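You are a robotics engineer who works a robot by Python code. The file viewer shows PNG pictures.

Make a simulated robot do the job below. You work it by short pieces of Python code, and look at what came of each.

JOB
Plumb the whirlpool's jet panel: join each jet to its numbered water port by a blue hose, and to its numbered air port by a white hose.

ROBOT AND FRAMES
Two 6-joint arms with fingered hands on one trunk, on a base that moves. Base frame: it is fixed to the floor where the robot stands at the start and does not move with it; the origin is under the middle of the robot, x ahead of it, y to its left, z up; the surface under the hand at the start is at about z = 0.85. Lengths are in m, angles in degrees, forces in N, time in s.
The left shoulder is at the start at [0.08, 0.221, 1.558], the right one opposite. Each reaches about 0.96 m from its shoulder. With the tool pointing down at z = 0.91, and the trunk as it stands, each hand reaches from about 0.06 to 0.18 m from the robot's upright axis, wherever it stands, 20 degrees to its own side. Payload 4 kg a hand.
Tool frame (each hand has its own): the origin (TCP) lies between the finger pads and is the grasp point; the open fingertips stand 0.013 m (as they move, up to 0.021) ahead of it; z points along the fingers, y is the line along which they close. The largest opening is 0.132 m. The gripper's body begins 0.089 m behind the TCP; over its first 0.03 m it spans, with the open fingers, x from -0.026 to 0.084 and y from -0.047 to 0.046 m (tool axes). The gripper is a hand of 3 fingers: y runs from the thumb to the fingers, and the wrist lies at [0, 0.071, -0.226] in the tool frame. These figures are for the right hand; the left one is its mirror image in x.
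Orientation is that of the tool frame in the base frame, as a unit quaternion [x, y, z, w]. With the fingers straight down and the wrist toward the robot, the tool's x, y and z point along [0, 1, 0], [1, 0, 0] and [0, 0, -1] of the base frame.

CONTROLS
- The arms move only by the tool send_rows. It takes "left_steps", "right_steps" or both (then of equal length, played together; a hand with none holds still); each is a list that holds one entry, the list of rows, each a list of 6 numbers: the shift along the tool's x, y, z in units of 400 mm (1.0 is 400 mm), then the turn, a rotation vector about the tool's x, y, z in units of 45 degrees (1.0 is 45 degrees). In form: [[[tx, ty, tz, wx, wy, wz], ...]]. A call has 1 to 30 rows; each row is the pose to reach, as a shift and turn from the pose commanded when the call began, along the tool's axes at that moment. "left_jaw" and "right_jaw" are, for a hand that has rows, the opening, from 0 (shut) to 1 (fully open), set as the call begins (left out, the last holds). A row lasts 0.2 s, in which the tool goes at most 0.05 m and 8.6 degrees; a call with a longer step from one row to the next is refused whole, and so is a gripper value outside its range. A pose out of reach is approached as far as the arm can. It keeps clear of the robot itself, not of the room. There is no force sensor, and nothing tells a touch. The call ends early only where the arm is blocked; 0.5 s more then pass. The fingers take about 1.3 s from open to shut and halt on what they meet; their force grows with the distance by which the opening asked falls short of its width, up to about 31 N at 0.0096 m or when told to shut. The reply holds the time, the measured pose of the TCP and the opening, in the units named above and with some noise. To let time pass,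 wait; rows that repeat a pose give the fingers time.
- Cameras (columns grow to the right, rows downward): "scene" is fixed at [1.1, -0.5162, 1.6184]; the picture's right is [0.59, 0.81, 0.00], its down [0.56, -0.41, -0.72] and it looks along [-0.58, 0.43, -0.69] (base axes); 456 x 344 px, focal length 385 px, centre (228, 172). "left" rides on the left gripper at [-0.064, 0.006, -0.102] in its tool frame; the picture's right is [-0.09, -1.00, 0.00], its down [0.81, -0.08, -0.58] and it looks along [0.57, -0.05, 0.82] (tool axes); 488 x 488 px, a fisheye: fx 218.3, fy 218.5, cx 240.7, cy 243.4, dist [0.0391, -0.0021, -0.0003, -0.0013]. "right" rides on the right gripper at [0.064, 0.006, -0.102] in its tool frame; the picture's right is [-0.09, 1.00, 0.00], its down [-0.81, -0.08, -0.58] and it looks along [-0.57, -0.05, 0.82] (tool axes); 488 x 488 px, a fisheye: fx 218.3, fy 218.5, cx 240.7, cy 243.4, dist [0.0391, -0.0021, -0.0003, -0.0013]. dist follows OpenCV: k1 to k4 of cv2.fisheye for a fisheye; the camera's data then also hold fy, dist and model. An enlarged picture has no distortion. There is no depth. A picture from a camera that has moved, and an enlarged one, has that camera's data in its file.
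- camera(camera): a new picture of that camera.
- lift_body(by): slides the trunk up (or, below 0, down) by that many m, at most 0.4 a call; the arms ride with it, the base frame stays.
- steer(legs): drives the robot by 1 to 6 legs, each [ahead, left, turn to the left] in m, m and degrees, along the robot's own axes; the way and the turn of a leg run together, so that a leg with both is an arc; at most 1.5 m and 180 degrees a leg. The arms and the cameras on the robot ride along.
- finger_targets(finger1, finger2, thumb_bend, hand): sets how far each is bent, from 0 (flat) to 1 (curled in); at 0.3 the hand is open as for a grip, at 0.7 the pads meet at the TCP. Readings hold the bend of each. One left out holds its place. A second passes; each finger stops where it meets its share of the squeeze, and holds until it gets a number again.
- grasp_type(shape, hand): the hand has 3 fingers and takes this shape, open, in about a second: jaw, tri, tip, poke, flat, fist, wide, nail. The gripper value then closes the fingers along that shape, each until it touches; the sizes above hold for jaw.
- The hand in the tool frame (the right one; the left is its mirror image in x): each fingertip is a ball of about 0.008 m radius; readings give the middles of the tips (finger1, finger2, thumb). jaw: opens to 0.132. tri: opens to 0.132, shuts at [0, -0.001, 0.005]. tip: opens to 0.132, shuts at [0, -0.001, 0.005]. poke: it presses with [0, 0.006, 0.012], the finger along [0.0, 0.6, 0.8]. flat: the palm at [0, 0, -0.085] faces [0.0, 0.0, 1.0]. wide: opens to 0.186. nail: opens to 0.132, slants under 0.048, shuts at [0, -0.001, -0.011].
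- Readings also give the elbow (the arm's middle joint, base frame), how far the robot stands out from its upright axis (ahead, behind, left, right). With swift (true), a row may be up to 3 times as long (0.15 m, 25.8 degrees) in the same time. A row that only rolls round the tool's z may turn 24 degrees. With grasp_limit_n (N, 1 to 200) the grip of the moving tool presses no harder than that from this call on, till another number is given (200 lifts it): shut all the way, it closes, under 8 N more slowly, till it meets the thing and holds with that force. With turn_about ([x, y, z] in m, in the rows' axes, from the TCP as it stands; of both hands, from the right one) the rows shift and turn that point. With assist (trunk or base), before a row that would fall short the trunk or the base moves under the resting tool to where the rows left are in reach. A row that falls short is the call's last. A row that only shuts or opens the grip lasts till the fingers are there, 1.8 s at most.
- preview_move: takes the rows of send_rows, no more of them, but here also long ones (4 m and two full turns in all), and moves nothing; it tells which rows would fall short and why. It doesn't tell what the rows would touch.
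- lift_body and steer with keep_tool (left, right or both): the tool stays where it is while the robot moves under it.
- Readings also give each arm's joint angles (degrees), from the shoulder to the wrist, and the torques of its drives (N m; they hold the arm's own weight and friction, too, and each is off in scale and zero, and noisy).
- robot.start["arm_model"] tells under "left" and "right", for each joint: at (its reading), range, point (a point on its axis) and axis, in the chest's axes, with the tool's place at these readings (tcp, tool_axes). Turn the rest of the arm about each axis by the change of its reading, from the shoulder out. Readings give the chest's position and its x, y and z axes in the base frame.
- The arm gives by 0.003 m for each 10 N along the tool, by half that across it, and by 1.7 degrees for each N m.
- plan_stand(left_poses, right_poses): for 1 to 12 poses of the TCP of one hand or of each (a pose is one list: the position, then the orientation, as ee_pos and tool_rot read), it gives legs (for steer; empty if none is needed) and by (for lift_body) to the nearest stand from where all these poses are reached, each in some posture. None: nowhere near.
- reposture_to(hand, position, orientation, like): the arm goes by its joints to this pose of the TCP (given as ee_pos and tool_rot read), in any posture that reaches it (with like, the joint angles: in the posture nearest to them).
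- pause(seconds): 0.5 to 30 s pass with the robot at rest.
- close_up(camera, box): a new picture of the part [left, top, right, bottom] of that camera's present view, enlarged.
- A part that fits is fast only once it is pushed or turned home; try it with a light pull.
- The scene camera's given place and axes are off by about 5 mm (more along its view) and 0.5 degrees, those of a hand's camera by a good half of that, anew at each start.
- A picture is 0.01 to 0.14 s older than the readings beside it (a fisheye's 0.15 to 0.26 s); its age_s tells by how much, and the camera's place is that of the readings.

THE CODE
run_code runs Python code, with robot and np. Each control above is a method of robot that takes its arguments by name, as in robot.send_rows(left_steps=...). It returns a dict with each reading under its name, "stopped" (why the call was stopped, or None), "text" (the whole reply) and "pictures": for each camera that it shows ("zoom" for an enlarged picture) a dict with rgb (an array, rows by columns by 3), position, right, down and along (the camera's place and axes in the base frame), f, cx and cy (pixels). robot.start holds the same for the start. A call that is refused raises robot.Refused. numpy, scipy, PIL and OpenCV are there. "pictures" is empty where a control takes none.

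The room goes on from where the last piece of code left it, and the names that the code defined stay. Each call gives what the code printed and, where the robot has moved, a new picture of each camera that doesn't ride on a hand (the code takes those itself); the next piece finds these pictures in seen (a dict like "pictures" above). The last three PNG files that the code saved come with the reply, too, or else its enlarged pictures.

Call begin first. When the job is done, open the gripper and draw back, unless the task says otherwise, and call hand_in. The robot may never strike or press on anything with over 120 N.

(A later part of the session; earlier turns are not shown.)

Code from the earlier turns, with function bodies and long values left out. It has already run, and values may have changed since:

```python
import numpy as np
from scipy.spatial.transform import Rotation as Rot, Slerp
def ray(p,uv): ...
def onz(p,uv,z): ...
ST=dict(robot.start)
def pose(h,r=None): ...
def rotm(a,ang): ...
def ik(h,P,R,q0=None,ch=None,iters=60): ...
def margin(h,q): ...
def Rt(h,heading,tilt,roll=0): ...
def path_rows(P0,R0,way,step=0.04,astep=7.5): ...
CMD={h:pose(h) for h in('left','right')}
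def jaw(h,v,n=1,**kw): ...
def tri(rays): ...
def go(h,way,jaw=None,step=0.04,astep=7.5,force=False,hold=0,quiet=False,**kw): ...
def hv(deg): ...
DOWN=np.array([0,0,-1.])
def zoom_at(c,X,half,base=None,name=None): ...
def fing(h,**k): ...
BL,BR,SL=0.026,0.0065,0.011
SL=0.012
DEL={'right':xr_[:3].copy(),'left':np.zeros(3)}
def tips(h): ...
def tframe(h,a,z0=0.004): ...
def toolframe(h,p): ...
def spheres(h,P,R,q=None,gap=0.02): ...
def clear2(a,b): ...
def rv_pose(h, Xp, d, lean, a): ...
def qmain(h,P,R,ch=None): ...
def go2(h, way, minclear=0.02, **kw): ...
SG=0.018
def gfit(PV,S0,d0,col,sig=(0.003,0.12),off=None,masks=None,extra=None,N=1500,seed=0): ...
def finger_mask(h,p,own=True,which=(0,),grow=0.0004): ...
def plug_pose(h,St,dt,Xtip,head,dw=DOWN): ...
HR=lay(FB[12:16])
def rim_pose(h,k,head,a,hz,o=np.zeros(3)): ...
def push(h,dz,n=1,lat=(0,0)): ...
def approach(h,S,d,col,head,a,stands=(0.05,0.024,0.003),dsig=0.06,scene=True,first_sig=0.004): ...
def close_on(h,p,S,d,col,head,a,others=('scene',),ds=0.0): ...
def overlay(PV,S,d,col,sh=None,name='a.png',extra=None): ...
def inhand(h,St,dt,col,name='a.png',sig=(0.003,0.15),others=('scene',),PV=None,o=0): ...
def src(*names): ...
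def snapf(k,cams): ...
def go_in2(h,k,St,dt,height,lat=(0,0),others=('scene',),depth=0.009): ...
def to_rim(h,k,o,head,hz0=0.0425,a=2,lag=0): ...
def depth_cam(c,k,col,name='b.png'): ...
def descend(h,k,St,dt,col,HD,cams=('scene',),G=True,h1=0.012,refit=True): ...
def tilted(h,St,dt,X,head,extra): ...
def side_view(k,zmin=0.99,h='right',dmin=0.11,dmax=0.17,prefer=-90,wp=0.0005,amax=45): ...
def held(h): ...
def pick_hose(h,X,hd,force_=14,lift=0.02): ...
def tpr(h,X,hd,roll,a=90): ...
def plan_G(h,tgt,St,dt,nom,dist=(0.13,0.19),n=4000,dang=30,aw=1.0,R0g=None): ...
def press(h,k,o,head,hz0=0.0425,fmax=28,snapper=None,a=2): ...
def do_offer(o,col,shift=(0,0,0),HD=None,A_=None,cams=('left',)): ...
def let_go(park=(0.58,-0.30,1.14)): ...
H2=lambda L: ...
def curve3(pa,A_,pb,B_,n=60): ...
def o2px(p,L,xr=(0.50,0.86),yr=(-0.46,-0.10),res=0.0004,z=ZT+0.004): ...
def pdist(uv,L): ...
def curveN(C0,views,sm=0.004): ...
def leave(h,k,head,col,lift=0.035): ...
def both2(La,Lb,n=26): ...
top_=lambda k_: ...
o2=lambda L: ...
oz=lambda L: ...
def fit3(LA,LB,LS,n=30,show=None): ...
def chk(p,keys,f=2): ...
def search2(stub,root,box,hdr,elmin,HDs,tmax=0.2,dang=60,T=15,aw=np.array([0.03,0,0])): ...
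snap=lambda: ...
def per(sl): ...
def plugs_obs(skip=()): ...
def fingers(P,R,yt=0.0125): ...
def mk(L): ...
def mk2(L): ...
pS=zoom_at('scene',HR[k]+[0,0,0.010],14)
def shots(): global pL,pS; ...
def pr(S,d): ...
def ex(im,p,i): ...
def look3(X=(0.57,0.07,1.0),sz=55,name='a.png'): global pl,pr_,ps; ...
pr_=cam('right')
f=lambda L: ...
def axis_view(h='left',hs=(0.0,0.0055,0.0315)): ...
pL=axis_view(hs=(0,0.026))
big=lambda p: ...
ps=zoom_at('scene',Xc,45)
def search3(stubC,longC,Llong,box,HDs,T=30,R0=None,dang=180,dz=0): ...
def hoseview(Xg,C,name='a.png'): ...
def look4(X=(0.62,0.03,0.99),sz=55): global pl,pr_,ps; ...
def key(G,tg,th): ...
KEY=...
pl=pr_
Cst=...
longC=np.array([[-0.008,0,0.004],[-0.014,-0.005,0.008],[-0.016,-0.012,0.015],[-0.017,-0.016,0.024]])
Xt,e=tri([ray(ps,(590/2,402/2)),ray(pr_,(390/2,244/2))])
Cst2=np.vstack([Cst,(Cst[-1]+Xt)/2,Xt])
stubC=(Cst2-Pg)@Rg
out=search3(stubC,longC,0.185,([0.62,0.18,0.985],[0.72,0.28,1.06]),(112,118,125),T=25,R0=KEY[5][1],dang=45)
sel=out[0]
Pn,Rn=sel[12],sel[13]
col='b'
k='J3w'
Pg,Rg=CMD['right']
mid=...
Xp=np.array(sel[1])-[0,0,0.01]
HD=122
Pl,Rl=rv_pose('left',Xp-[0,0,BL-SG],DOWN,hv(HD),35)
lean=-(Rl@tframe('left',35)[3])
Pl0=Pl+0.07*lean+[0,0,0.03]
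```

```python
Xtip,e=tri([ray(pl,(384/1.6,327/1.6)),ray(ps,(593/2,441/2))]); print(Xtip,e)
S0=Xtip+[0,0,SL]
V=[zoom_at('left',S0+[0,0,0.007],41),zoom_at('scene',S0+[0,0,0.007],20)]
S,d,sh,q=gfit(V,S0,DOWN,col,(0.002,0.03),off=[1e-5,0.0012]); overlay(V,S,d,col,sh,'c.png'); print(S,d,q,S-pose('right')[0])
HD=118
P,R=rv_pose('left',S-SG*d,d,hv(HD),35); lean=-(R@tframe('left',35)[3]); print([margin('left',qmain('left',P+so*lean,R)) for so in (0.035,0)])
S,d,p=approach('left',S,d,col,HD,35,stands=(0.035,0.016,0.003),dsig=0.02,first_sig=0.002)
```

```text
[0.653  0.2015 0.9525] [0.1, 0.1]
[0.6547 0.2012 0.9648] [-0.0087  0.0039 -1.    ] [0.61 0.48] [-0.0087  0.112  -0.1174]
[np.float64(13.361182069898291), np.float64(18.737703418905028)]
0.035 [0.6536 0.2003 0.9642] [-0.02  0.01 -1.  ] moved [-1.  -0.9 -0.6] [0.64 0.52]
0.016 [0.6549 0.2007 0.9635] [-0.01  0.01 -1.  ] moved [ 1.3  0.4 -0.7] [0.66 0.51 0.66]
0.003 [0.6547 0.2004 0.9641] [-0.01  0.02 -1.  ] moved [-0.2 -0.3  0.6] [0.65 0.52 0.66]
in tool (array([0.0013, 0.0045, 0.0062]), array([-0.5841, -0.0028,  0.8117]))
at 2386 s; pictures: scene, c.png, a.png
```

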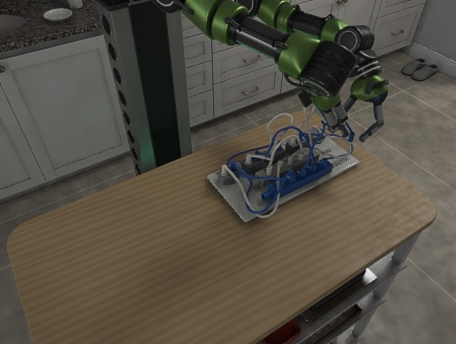

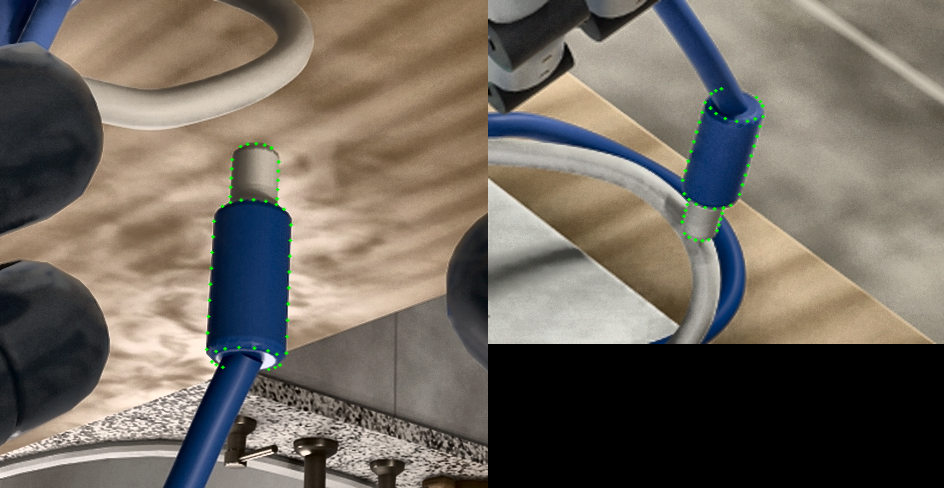

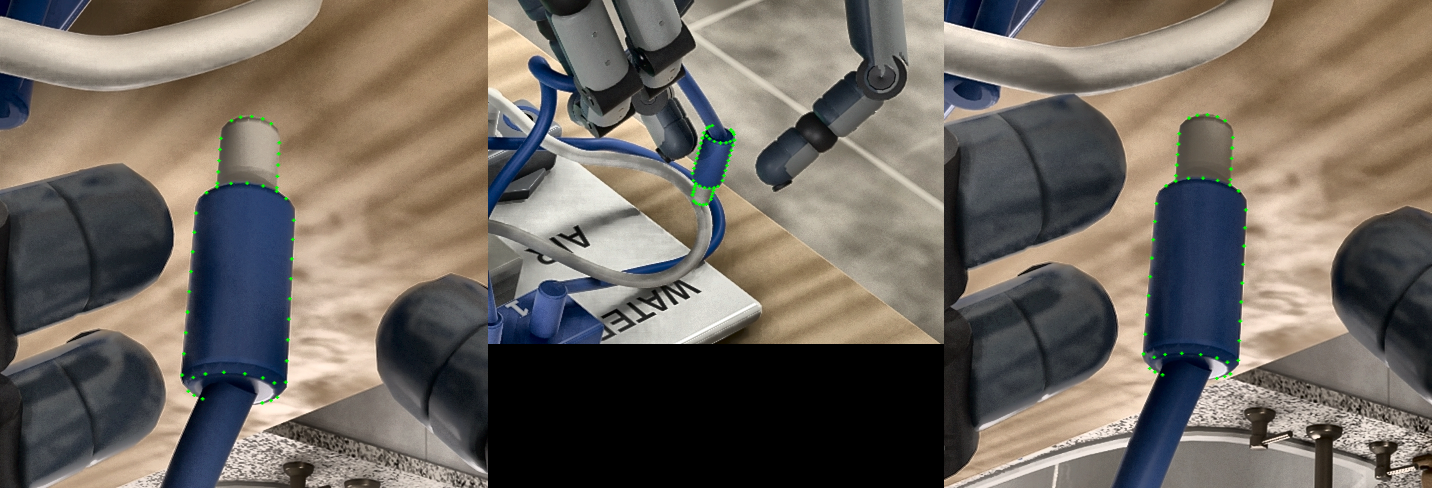

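```python
St,dt,PV=close_on('left',p,S,d,col,HD,35,ds=0)
```

```text
[[-0.0116, 0.0124, 0.006], [0.0126, 0.0061, 0.0062], [-0.0003, -0.0104, 0.0039]] 0.0028
in hand: shoulder [-6.4  1.2 20.2] dir [-0.339 -0.106  0.935] tip [-10.5  -0.1  31.4] a 20 s 16.5 q [0.52 0.31] sh [array([-1. ,  0.4,  1. ])]
at 2390 s; pictures: scene, a.png
```

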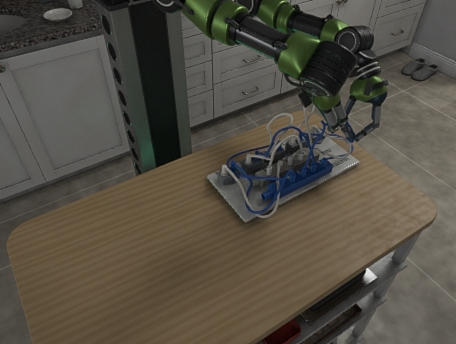

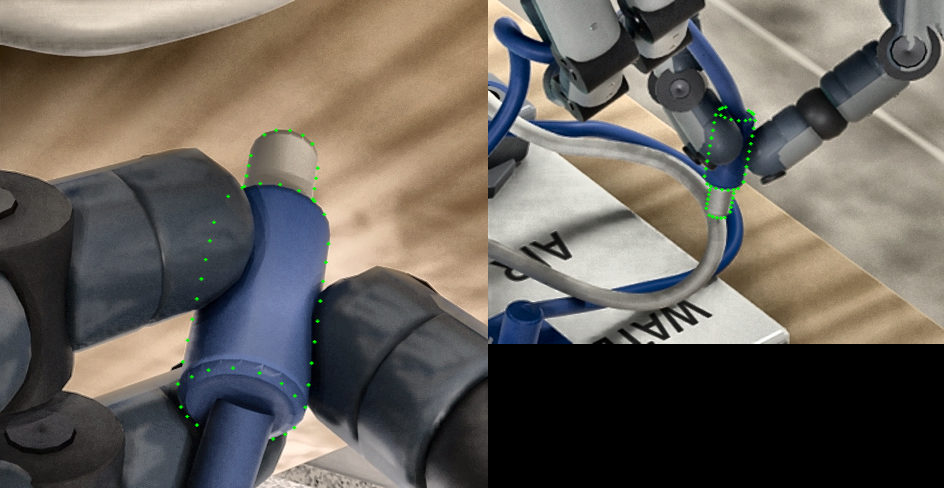

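```python
jaw('right',0.13,n=4); robot.pause(seconds=0.6)
Pg,Rg=CMD['right']
way=[(Pg-0.018*Rg[:,2]+0.004*Rg[:,1],Rg),(Pg-0.04*Rg[:,2]+0.008*Rg[:,1]+[0.005,0,0],Rg)]
q=np.array(ST['right_joint angles'])
for Pw,Rw in way: q,e=ik('right',Pw,Rw,q); print(e,margin('right',q))
go2('right',way,step=0.008,minclear=0.005,quiet=True); print(ST['left_fingertips'])
look3((0.63,0.15,1.0),55)
```

```text
9.456154188510716e-06 3.791472893724375
1.7762616049411845e-05 0.9060331218717153
[[-0.0116, 0.0124, 0.006], [0.0126, 0.0061, 0.0062], [-0.0003, -0.0104, 0.0039]]
at 2394 s; pictures: scene, a.png, b.png
```

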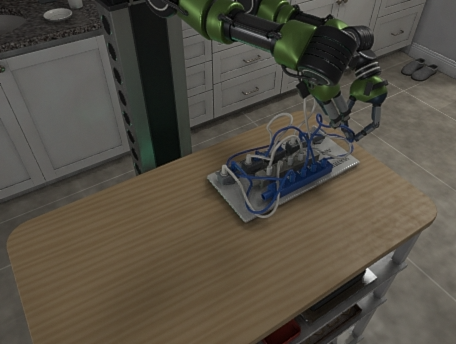

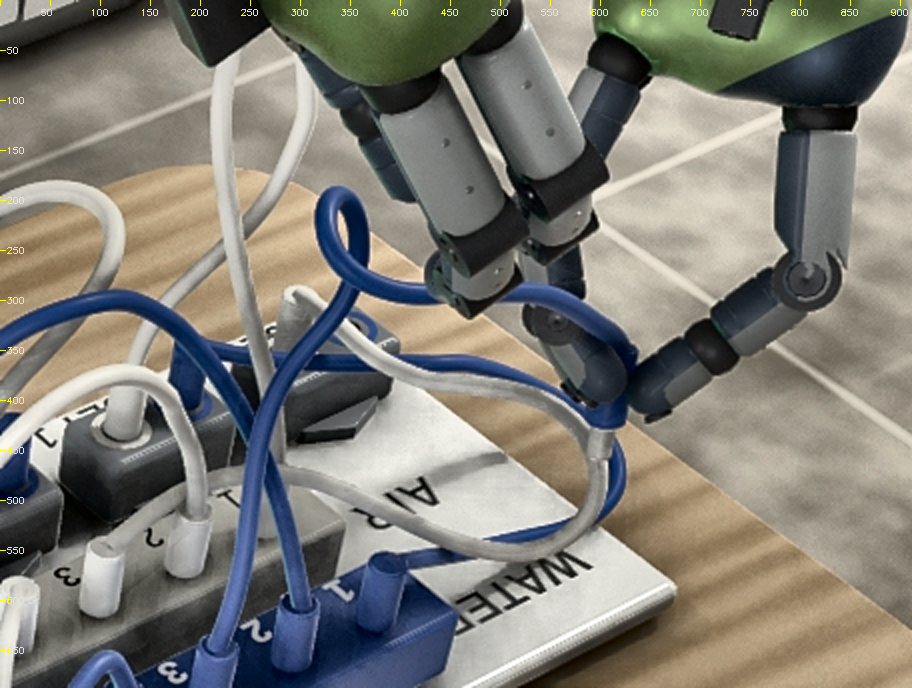

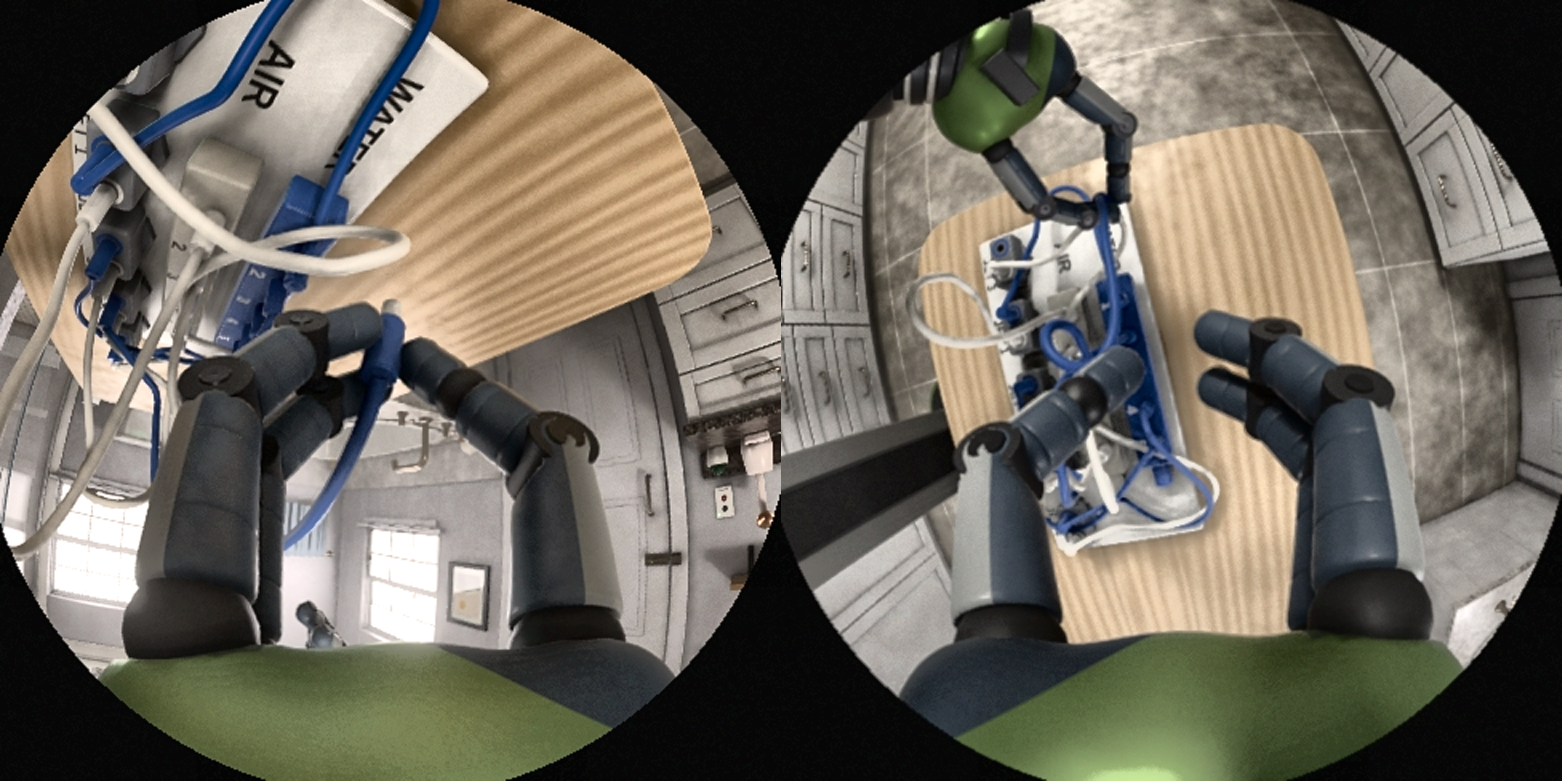

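```python
Pg,Rg=CMD['right']
R1=rotm([0,0,1],np.radians(-20))@Rg
way=[(Pg+[0.012,-0.015,0.015],R1),(np.array([0.68,-0.03,1.16]),Rt('right',20,15)),(np.array([0.63,-0.24,1.16]),Rt('right',-30,15))]
q=np.array(ST['right_joint angles']); print([round(margin('right',q:=ik('right',Pw,Rw,q)[0])) for Pw,Rw in path_rows(Pg,Rg,way,0.03,8)])
go2('right',way,step=0.025,minclear=0.005,quiet=True)
St,dt,PV=inhand('left',St,dt,col,name='c.png',sig=(0.002,0.1))
for hd in (112,116,120,125):
    P,R=plug_pose('left',St,dt,HR[k]+[0,0,0.01],hd); q=qmain('left',P,R); P2,R2=rim_pose('left',k,hd,2,0.035); q2=qmain('left',P2,R2)
    print(hd,margin('left',q) if q is not None else None,margin('left',q2) if q2 is not None else None,round(clear2(spheres('left',P,R,q,0.004),(np.array([top_('J3a')-[0,0,0.006]]),np.array([0.0065]))),4))
```

```text
[2, 3, 6, 7, 8, 9, 10, 11, 12, 13, 14, 15, 16, 18, 19, 20, 21]
in hand: shoulder [-5.5  1.3 20.5] dir [-0.284 -0.117  0.952] tip [-8.9 -0.1 31.9] a 17 s 16.6 q [0.55 0.31] sh [array([-1.5, -0.5,  1. ])]
112 6.387411662498494 18.124648455921488 0.0093
116 11.753201757987426 23.51348715398325 0.0092
120 17.221134816991878 28.70491303655342 0.0093
125 24.14855248901182 34.89822316963955 0.0094
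at 2399 s; pictures: scene, c.png
```

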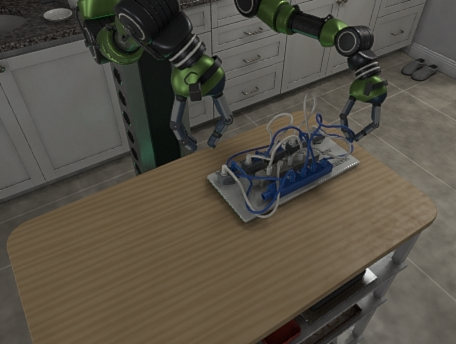

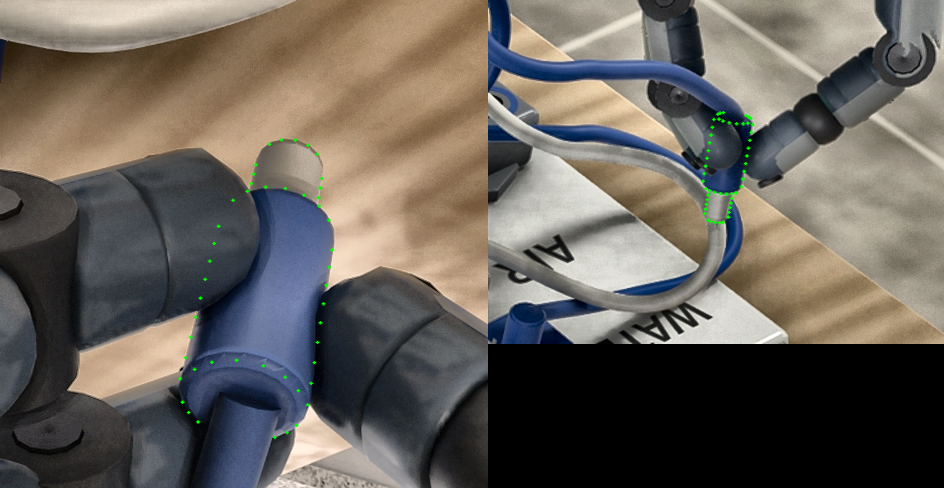

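```python
HD=120
way=[plug_pose('left',St,dt,[0.63,0.22,0.962],HD),plug_pose('left',St,dt,[0.585,0.24,0.958],HD)]
go2('left',way,step=0.01,astep=3,quiet=True)
St,dt,PV=inhand('left',St,dt,col,name='c.png',sig=(0.002,0.1))
look3((0.6,0.15,0.98),55)
```

```text
in hand: shoulder [-5.3  1.8 20.7] dir [-0.26  -0.096  0.961] tip [-8.4  0.6 32.2] a 15 s 16.6 q [0.52 0.31] sh [array([-1.2,  0.2,  1.1])]
at 2404 s; pictures: scene, c.png, a.png, b.png
```

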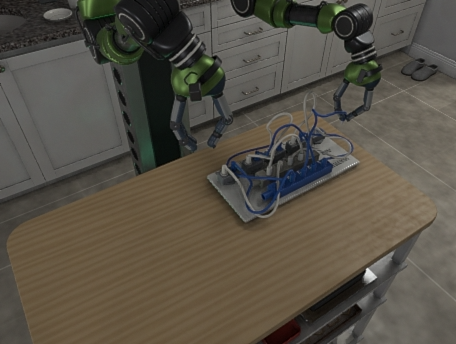

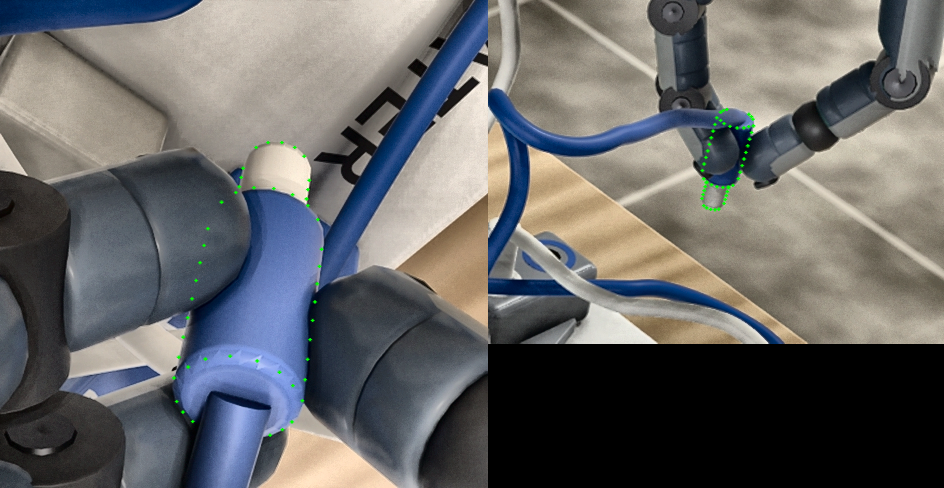

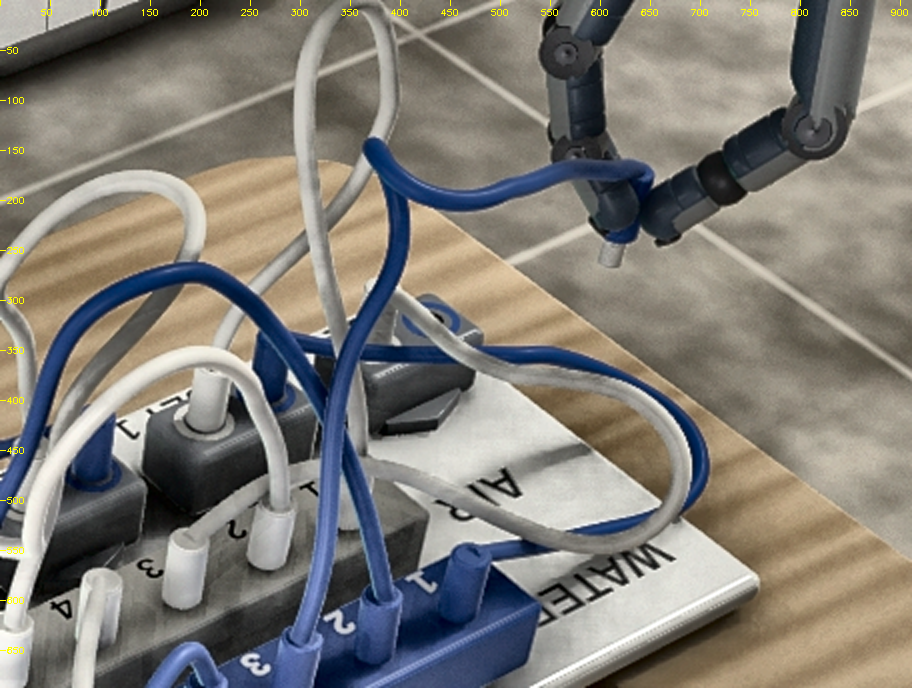

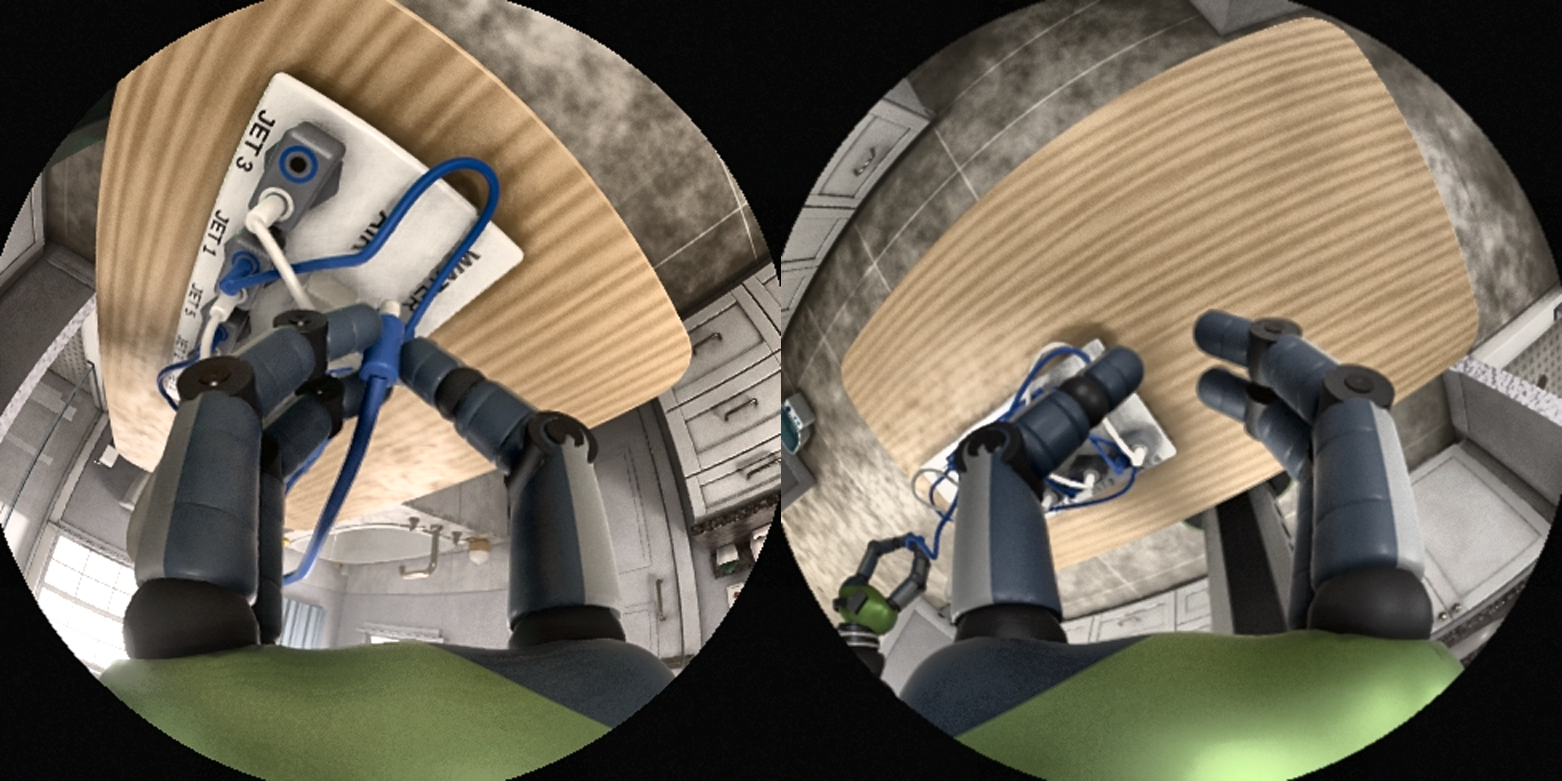

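```python
way=[plug_pose('left',St,dt,[0.55,0.245,0.945],HD),plug_pose('left',St,dt,HR[k]+[0.001,0.001,0.03],HD)]
go2('left',way,step=0.008,astep=3,quiet=True)
St,dt,PV=inhand('left',St,dt,col,name='c.png',sig=(0.002,0.1))
look3((0.57,0.17,0.97),55)
```

```text
in hand: shoulder [-4.9  2.  20.5] dir [-0.224 -0.098  0.97 ] tip [-7.5  0.8 32.2] a 13 s 16.3 q [0.51 0.39] sh [array([-0.9,  0.1,  0.8])]
at 2407 s; pictures: scene, c.png, a.png, b.png
```

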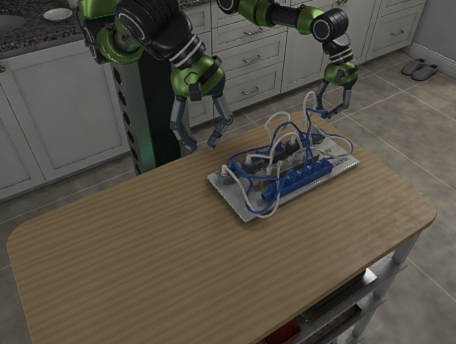

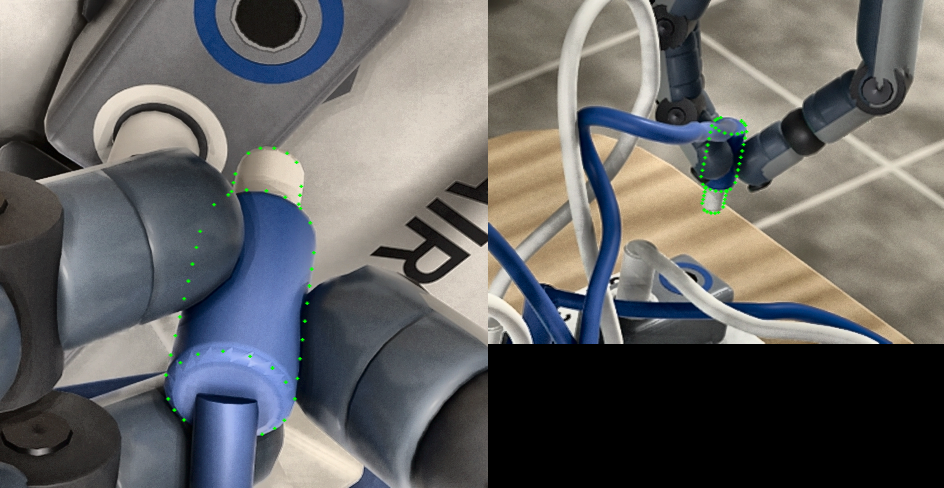

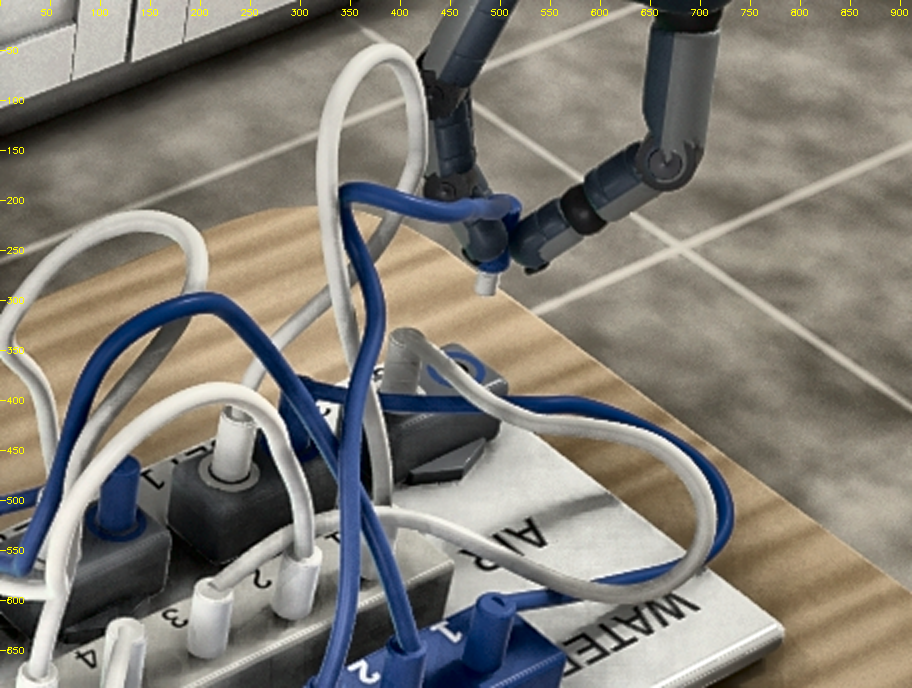

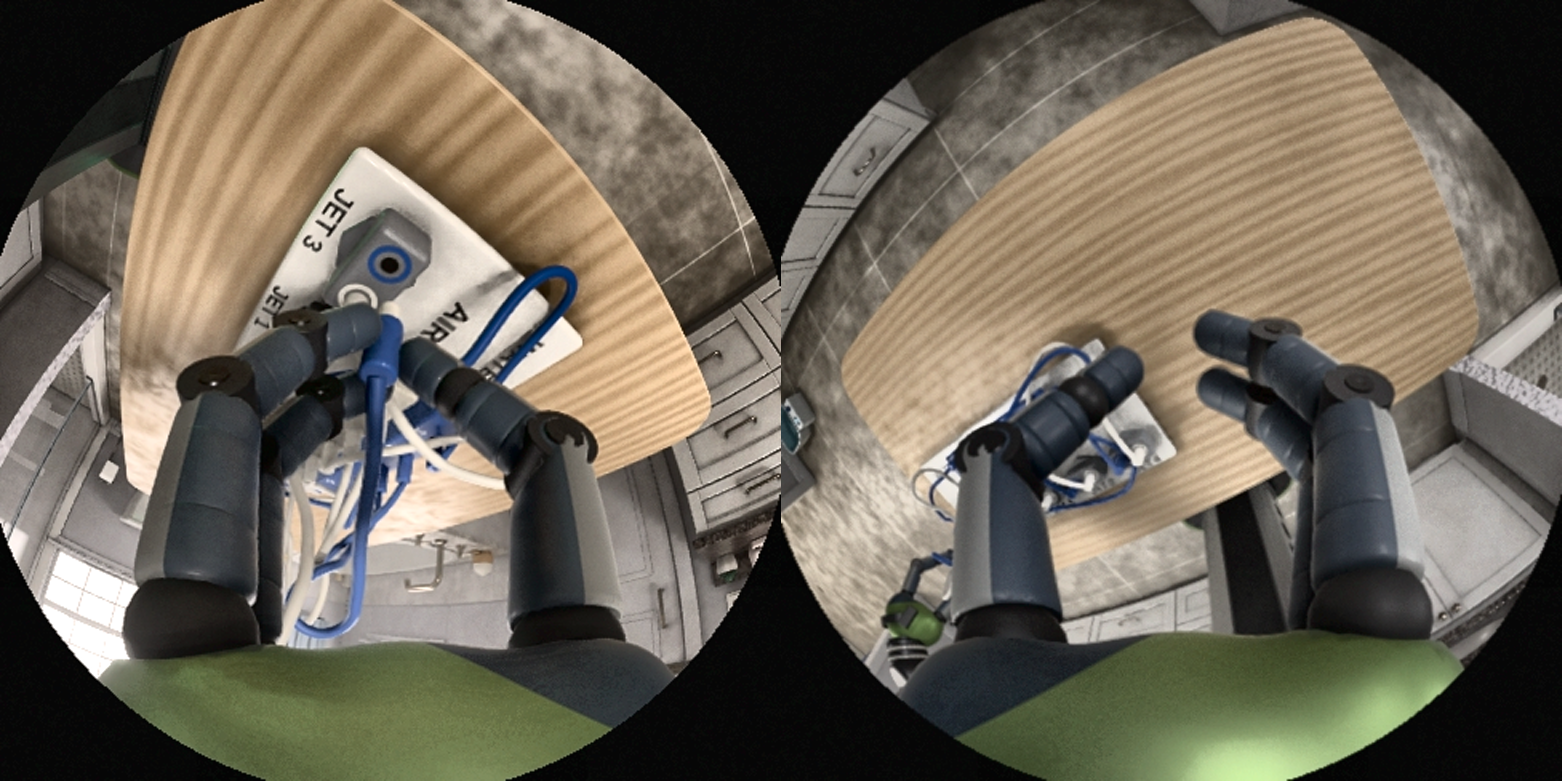

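```python
def fclear(P,R,T,other):
    m=9
    for t,sg in zip(T,(1,1,-1)):
        for s_ in np.arange(0,0.025,0.002):
            X=P+R@(np.array(t)+s_*np.array([0,0.8*sg,-0.6]))-HR[other]; r=max(np.hypot(X[0],X[1])-0.0065,0); z=max(X[2]-0.026,0)
            m=min(m,np.hypot(r,z)-0.0085)
    return m*1000
T=np.array(ST['left_fingertips'])+DEL['left']
for hd in (100,105,108,112,116,120,130):
    P,R=plug_pose('left',St,dt,HR[k]-[0,0,0.007],hd); q=qmain('left',P,R); P1,R1=plug_pose('left',St,dt,HR[k]+[0,0,0.015],hd)
    print(hd,round(margin('left',q),1),round(margin('left',qmain('left',P1,R1)),1),[round(fclear(P-[0,0,dz],R,T,'J3a'),1) for dz in (-0.003,0,0.003)])
```

```text
100 -7.1 -6.1 [np.float64(0.2), np.float64(-0.1), np.float64(-0.2)]
105 -0.4 0.2 [np.float64(0.5), np.float64(-0.1), np.float64(-0.3)]
108 3.7 4.2 [np.float64(0.7), np.float64(-0.1), np.float64(-0.5)]
112 9.2 9.5 [np.float64(0.9), np.float64(-0.1), np.float64(-0.7)]
116 14.9 14.8 [np.float64(1.2), np.float64(-0.0), np.float64(-0.9)]
120 20.5 20.2 [np.float64(1.5), np.float64(0.1), np.float64(-1.1)]
130 34.5 33.6 [np.float64(2.3), np.float64(0.5), np.float64(-1.2)]
at 2407 s; pictures: none, as the robot has not moved
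```

```python
err,d=descend('left',k,St,dt,col,HD,cams=('scene',),G=False)
```

```text
[('left', [2.0, -0.1, 0.4], 1, True), ('scene', [0.0, 0.0, 0.0], 0, False)]
tip-hole: kinematic [ 0.3  0.5 14.9] fitted [ 0.2  0.7 15.2] tilt [0.4 0.1] [0.55 0.37]
[('left', [0.0, 0.0, 0.0], 0, False), ('scene', [0.0, 0.0, 0.0], 0, False)]
tip-hole: kinematic [ 2.  -0.   3.9] fitted [1.8 0.1 3.8] tilt [-0.3  1.9] [0.5  0.33]
at 2410 s; pictures: scene, c.png, a.png, b.png
```

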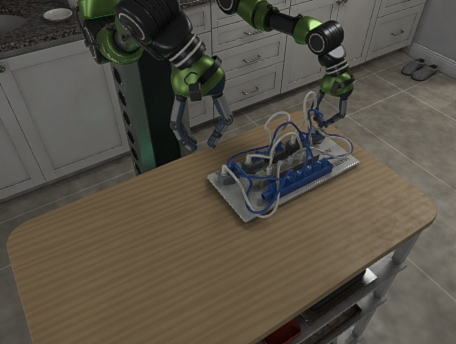

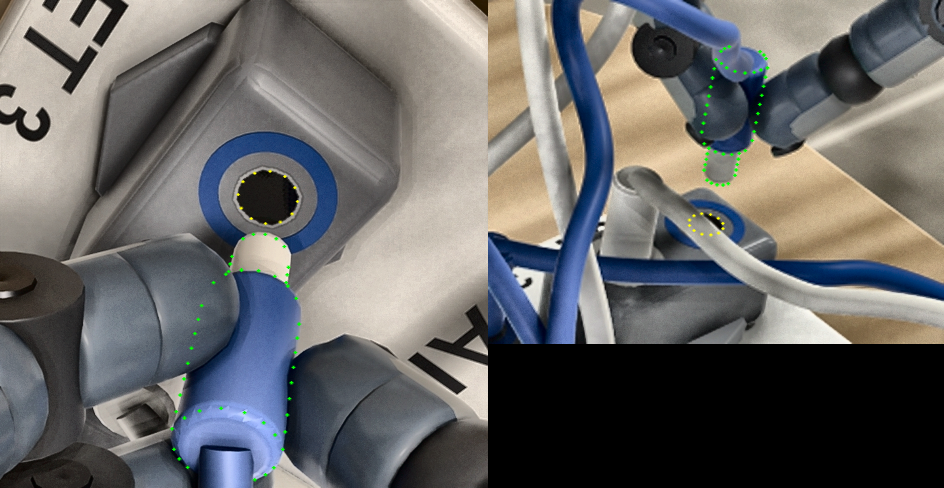

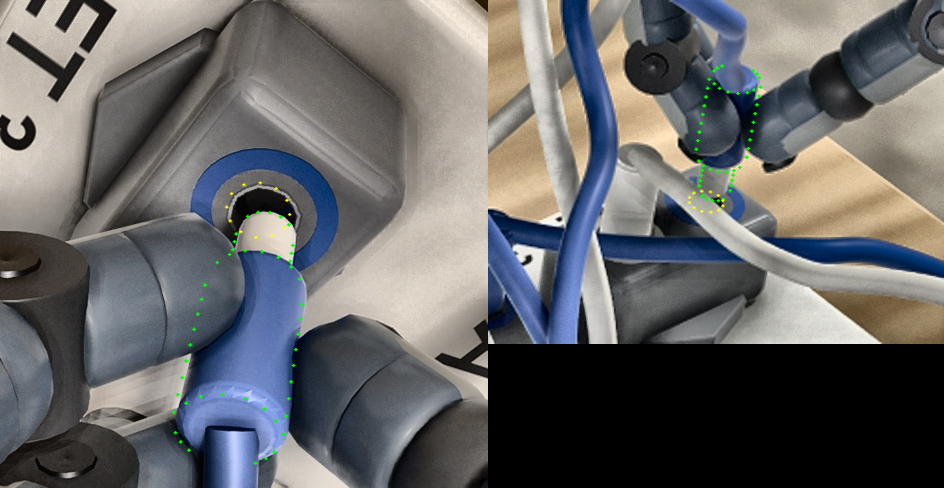

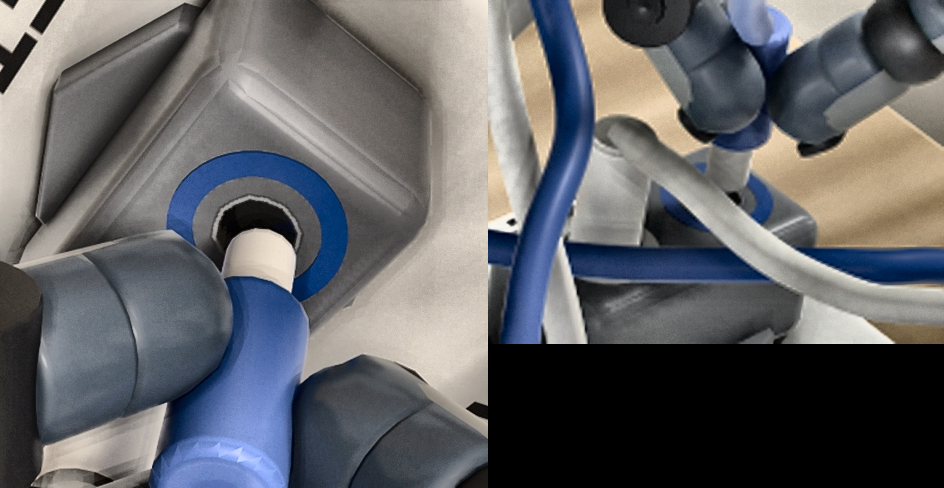

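```python
shots()
```

```text
[385.6248 297.8979] [320.349 331.194]
at 2411 s; pictures: scene, a.png
```

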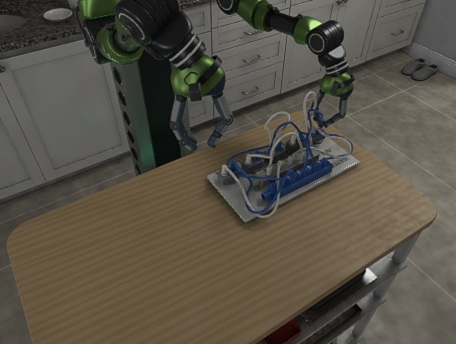

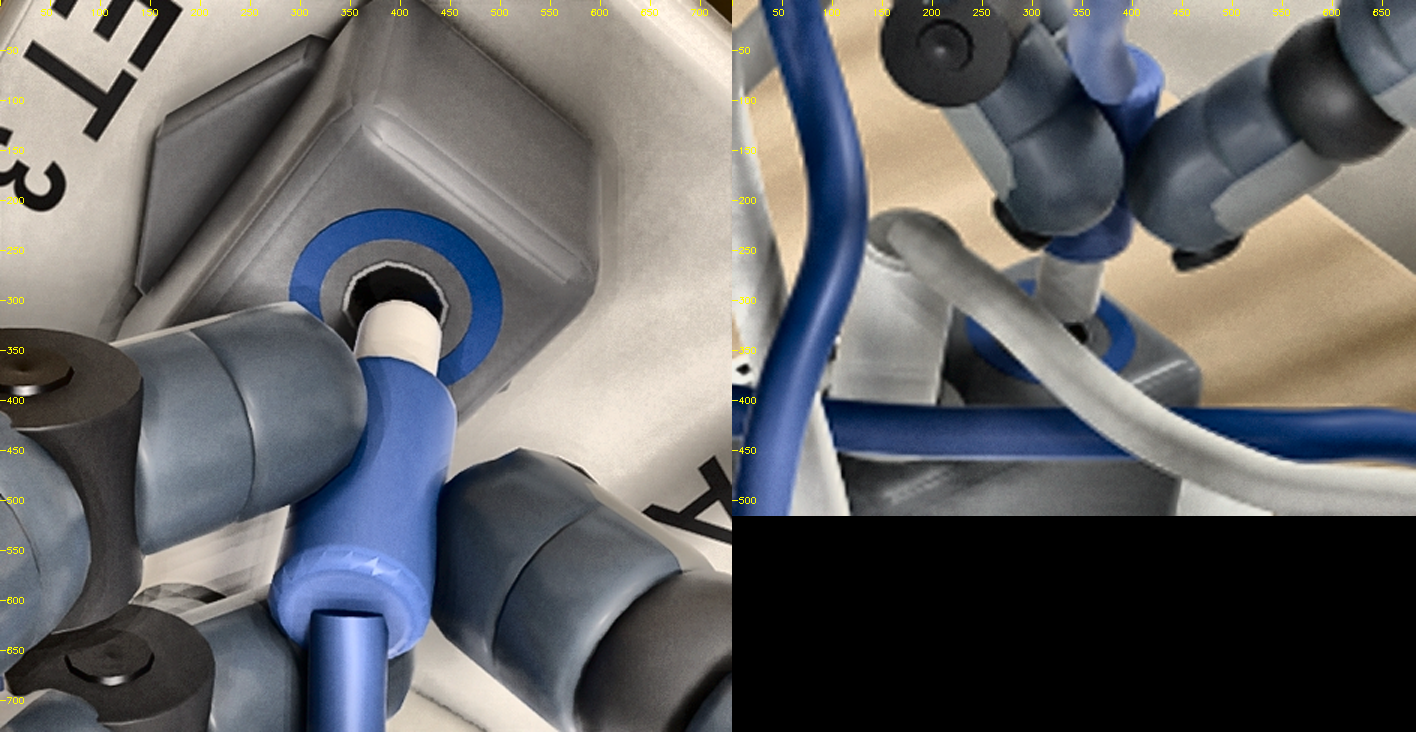

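```python
oL=onz(pL,(396/1.5,304/1.5),HR[k][2])-HR[k]; oS=onz(pS,(319/1.5,331/1.5),HR[k][2])-HR[k]; Pc,Rc=toolframe('left',pL)
PV=[dict(pL,position=pL['position']-oL),dict(pS,position=pS['position']-oS)]
S0_,d0_=Pc-oL+Rc@St,Rc@dt
print('oL',oL*1000,oS*1000,'kin',(S0_+SL*d0_-HR[k])*1000,np.degrees(d0_[:2]))
S,d,sh,q=gfit(PV,S0_,d0_,col,(0.0015,0.06),off=[0.0003,0.0003],masks=[finger_mask('left',pL),None])
print((S+SL*d-HR[k])*1000,np.degrees(d[:2]),q)
overlay(PV,S,d,col,sh,'a.png')
```

```text
oL [1.2019 0.0532 0.    ] [-0.1268 -0.1088  0.    ] kin [ 0.7835 -0.0964  3.8925] [0.0997 0.1897]
[0.9299 0.1032 3.5883] [0.038  1.3727] [0.58 0.3 ]
at 2411 s; pictures: a.png
```

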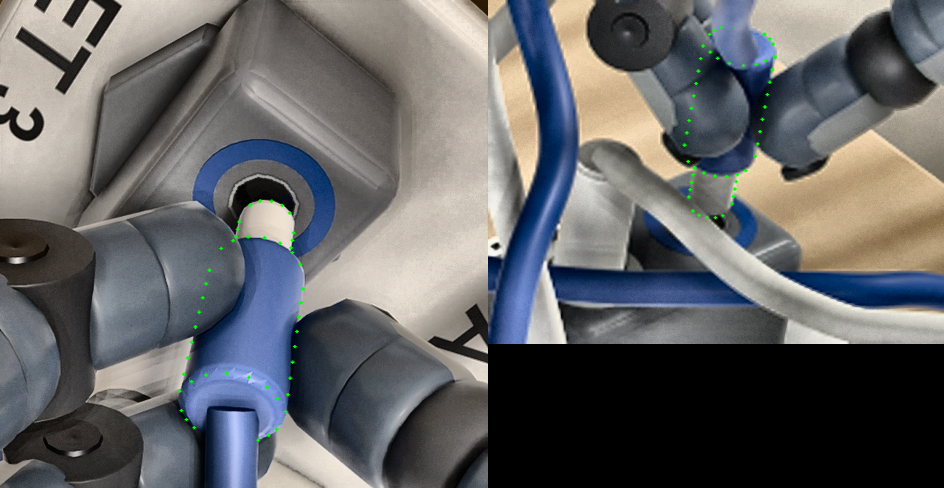

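```python
AXm=go_in2('left',k,St,dt,0.0036,lat=(-0.0009,-0.0001))
```

```text
stage1 (cmd, meas, F) [(1.5, 0.6, 1.2), (4.0, 3.0, 3.6), (6.5, 4.5, 5.9), (9.0, 7.2, 8.2)]
axis (measured) [-0.2 -0.8 -0.1]
at 2415 s; pictures: scene, b.png
```

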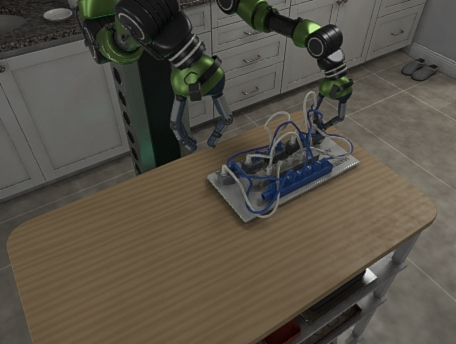

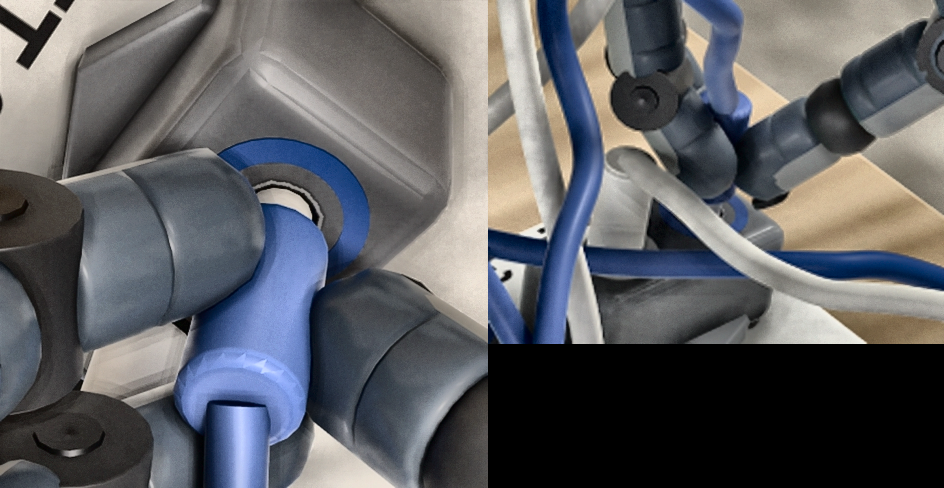

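```python
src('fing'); h='left'; print(ST['left_bend'],np.round((tips(h)-HR[k])*1000,1))
b=ST['left_bend']; b=list(b.values()) if isinstance(b,dict) else b
push(h,-0.002)
fing(h,finger1=b[0]-0.025,thumb_bend=b[2]-0.035); print(ST['left_bend'],np.round((tips(h)-HR[k])*1000,1))
push(h,-0.007,2); print(np.round((tips(h)-HR[k])*1000,1))
shots()
```

```text
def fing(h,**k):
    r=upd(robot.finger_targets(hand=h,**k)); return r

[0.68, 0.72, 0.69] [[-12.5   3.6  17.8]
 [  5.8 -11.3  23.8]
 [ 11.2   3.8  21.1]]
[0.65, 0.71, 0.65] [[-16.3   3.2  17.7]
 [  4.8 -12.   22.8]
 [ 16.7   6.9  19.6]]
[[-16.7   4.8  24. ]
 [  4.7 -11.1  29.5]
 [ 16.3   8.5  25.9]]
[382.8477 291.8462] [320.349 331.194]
at 2418 s; pictures: scene, a.png
```

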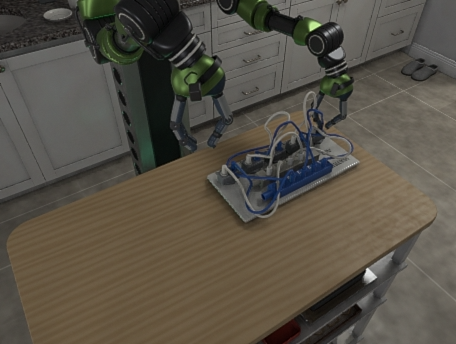

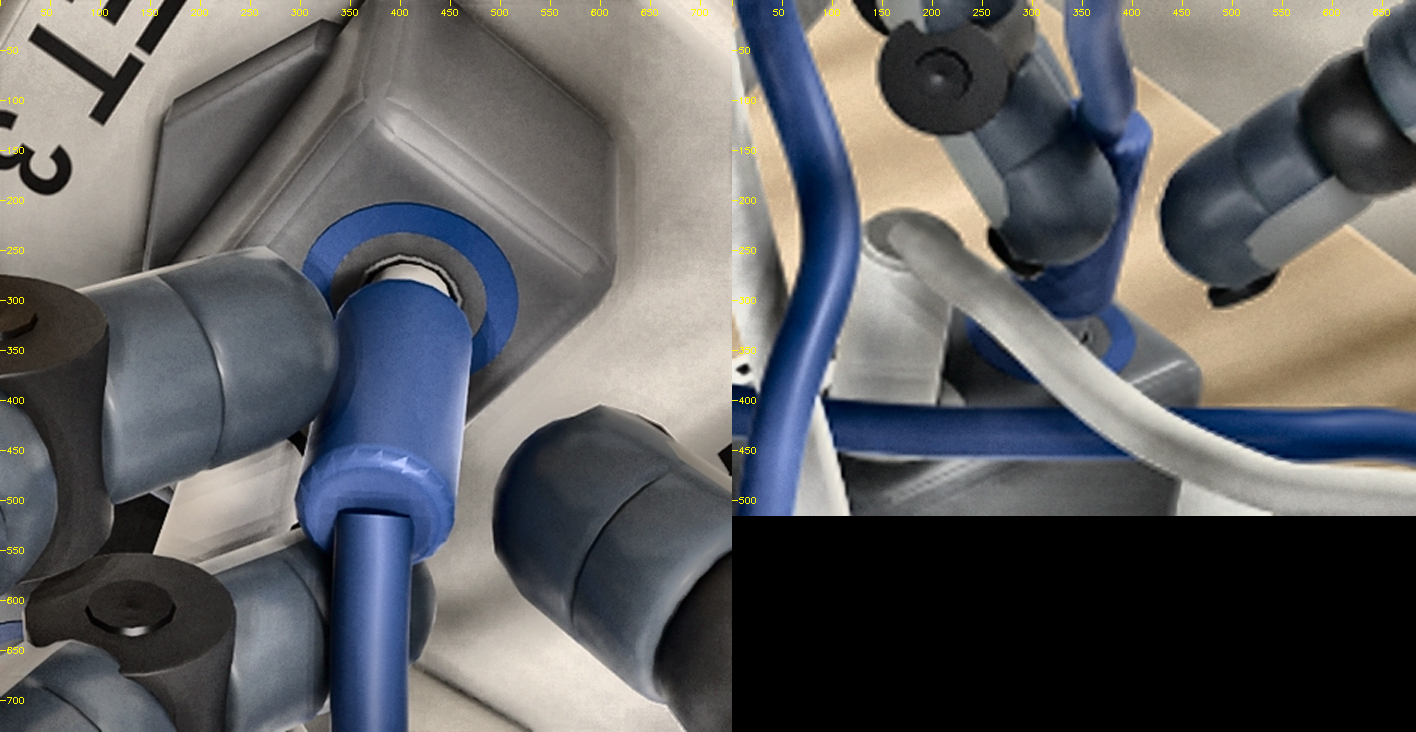

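```python
push(h,-0.003); fing(h,finger2=0.655); print(np.round((tips(h)-HR[k])*1000,1))
o=np.array([-0.0005,-0.0004,0]); sn=snapf(k,('scene',))
P,R=CMD[h]; go(h,(P+[0,0,0.011],R),quiet=True,step=0.006)
lag=(P-pose(h)[0])*[0.7,0.7,0]
to_rim(h,k,o,HD,hz0=0.046,lag=lag)
pL=axis_view()
```

```text
[[-15.7   1.6  26.9]
 [ -0.9 -16.4  32.9]
 [ 18.2   7.9  27.2]]
servo [-0.1 -0.5 -0.4]
[-0.3422  0.2504 45.6688]
at 2426 s; pictures: scene, a.png
```

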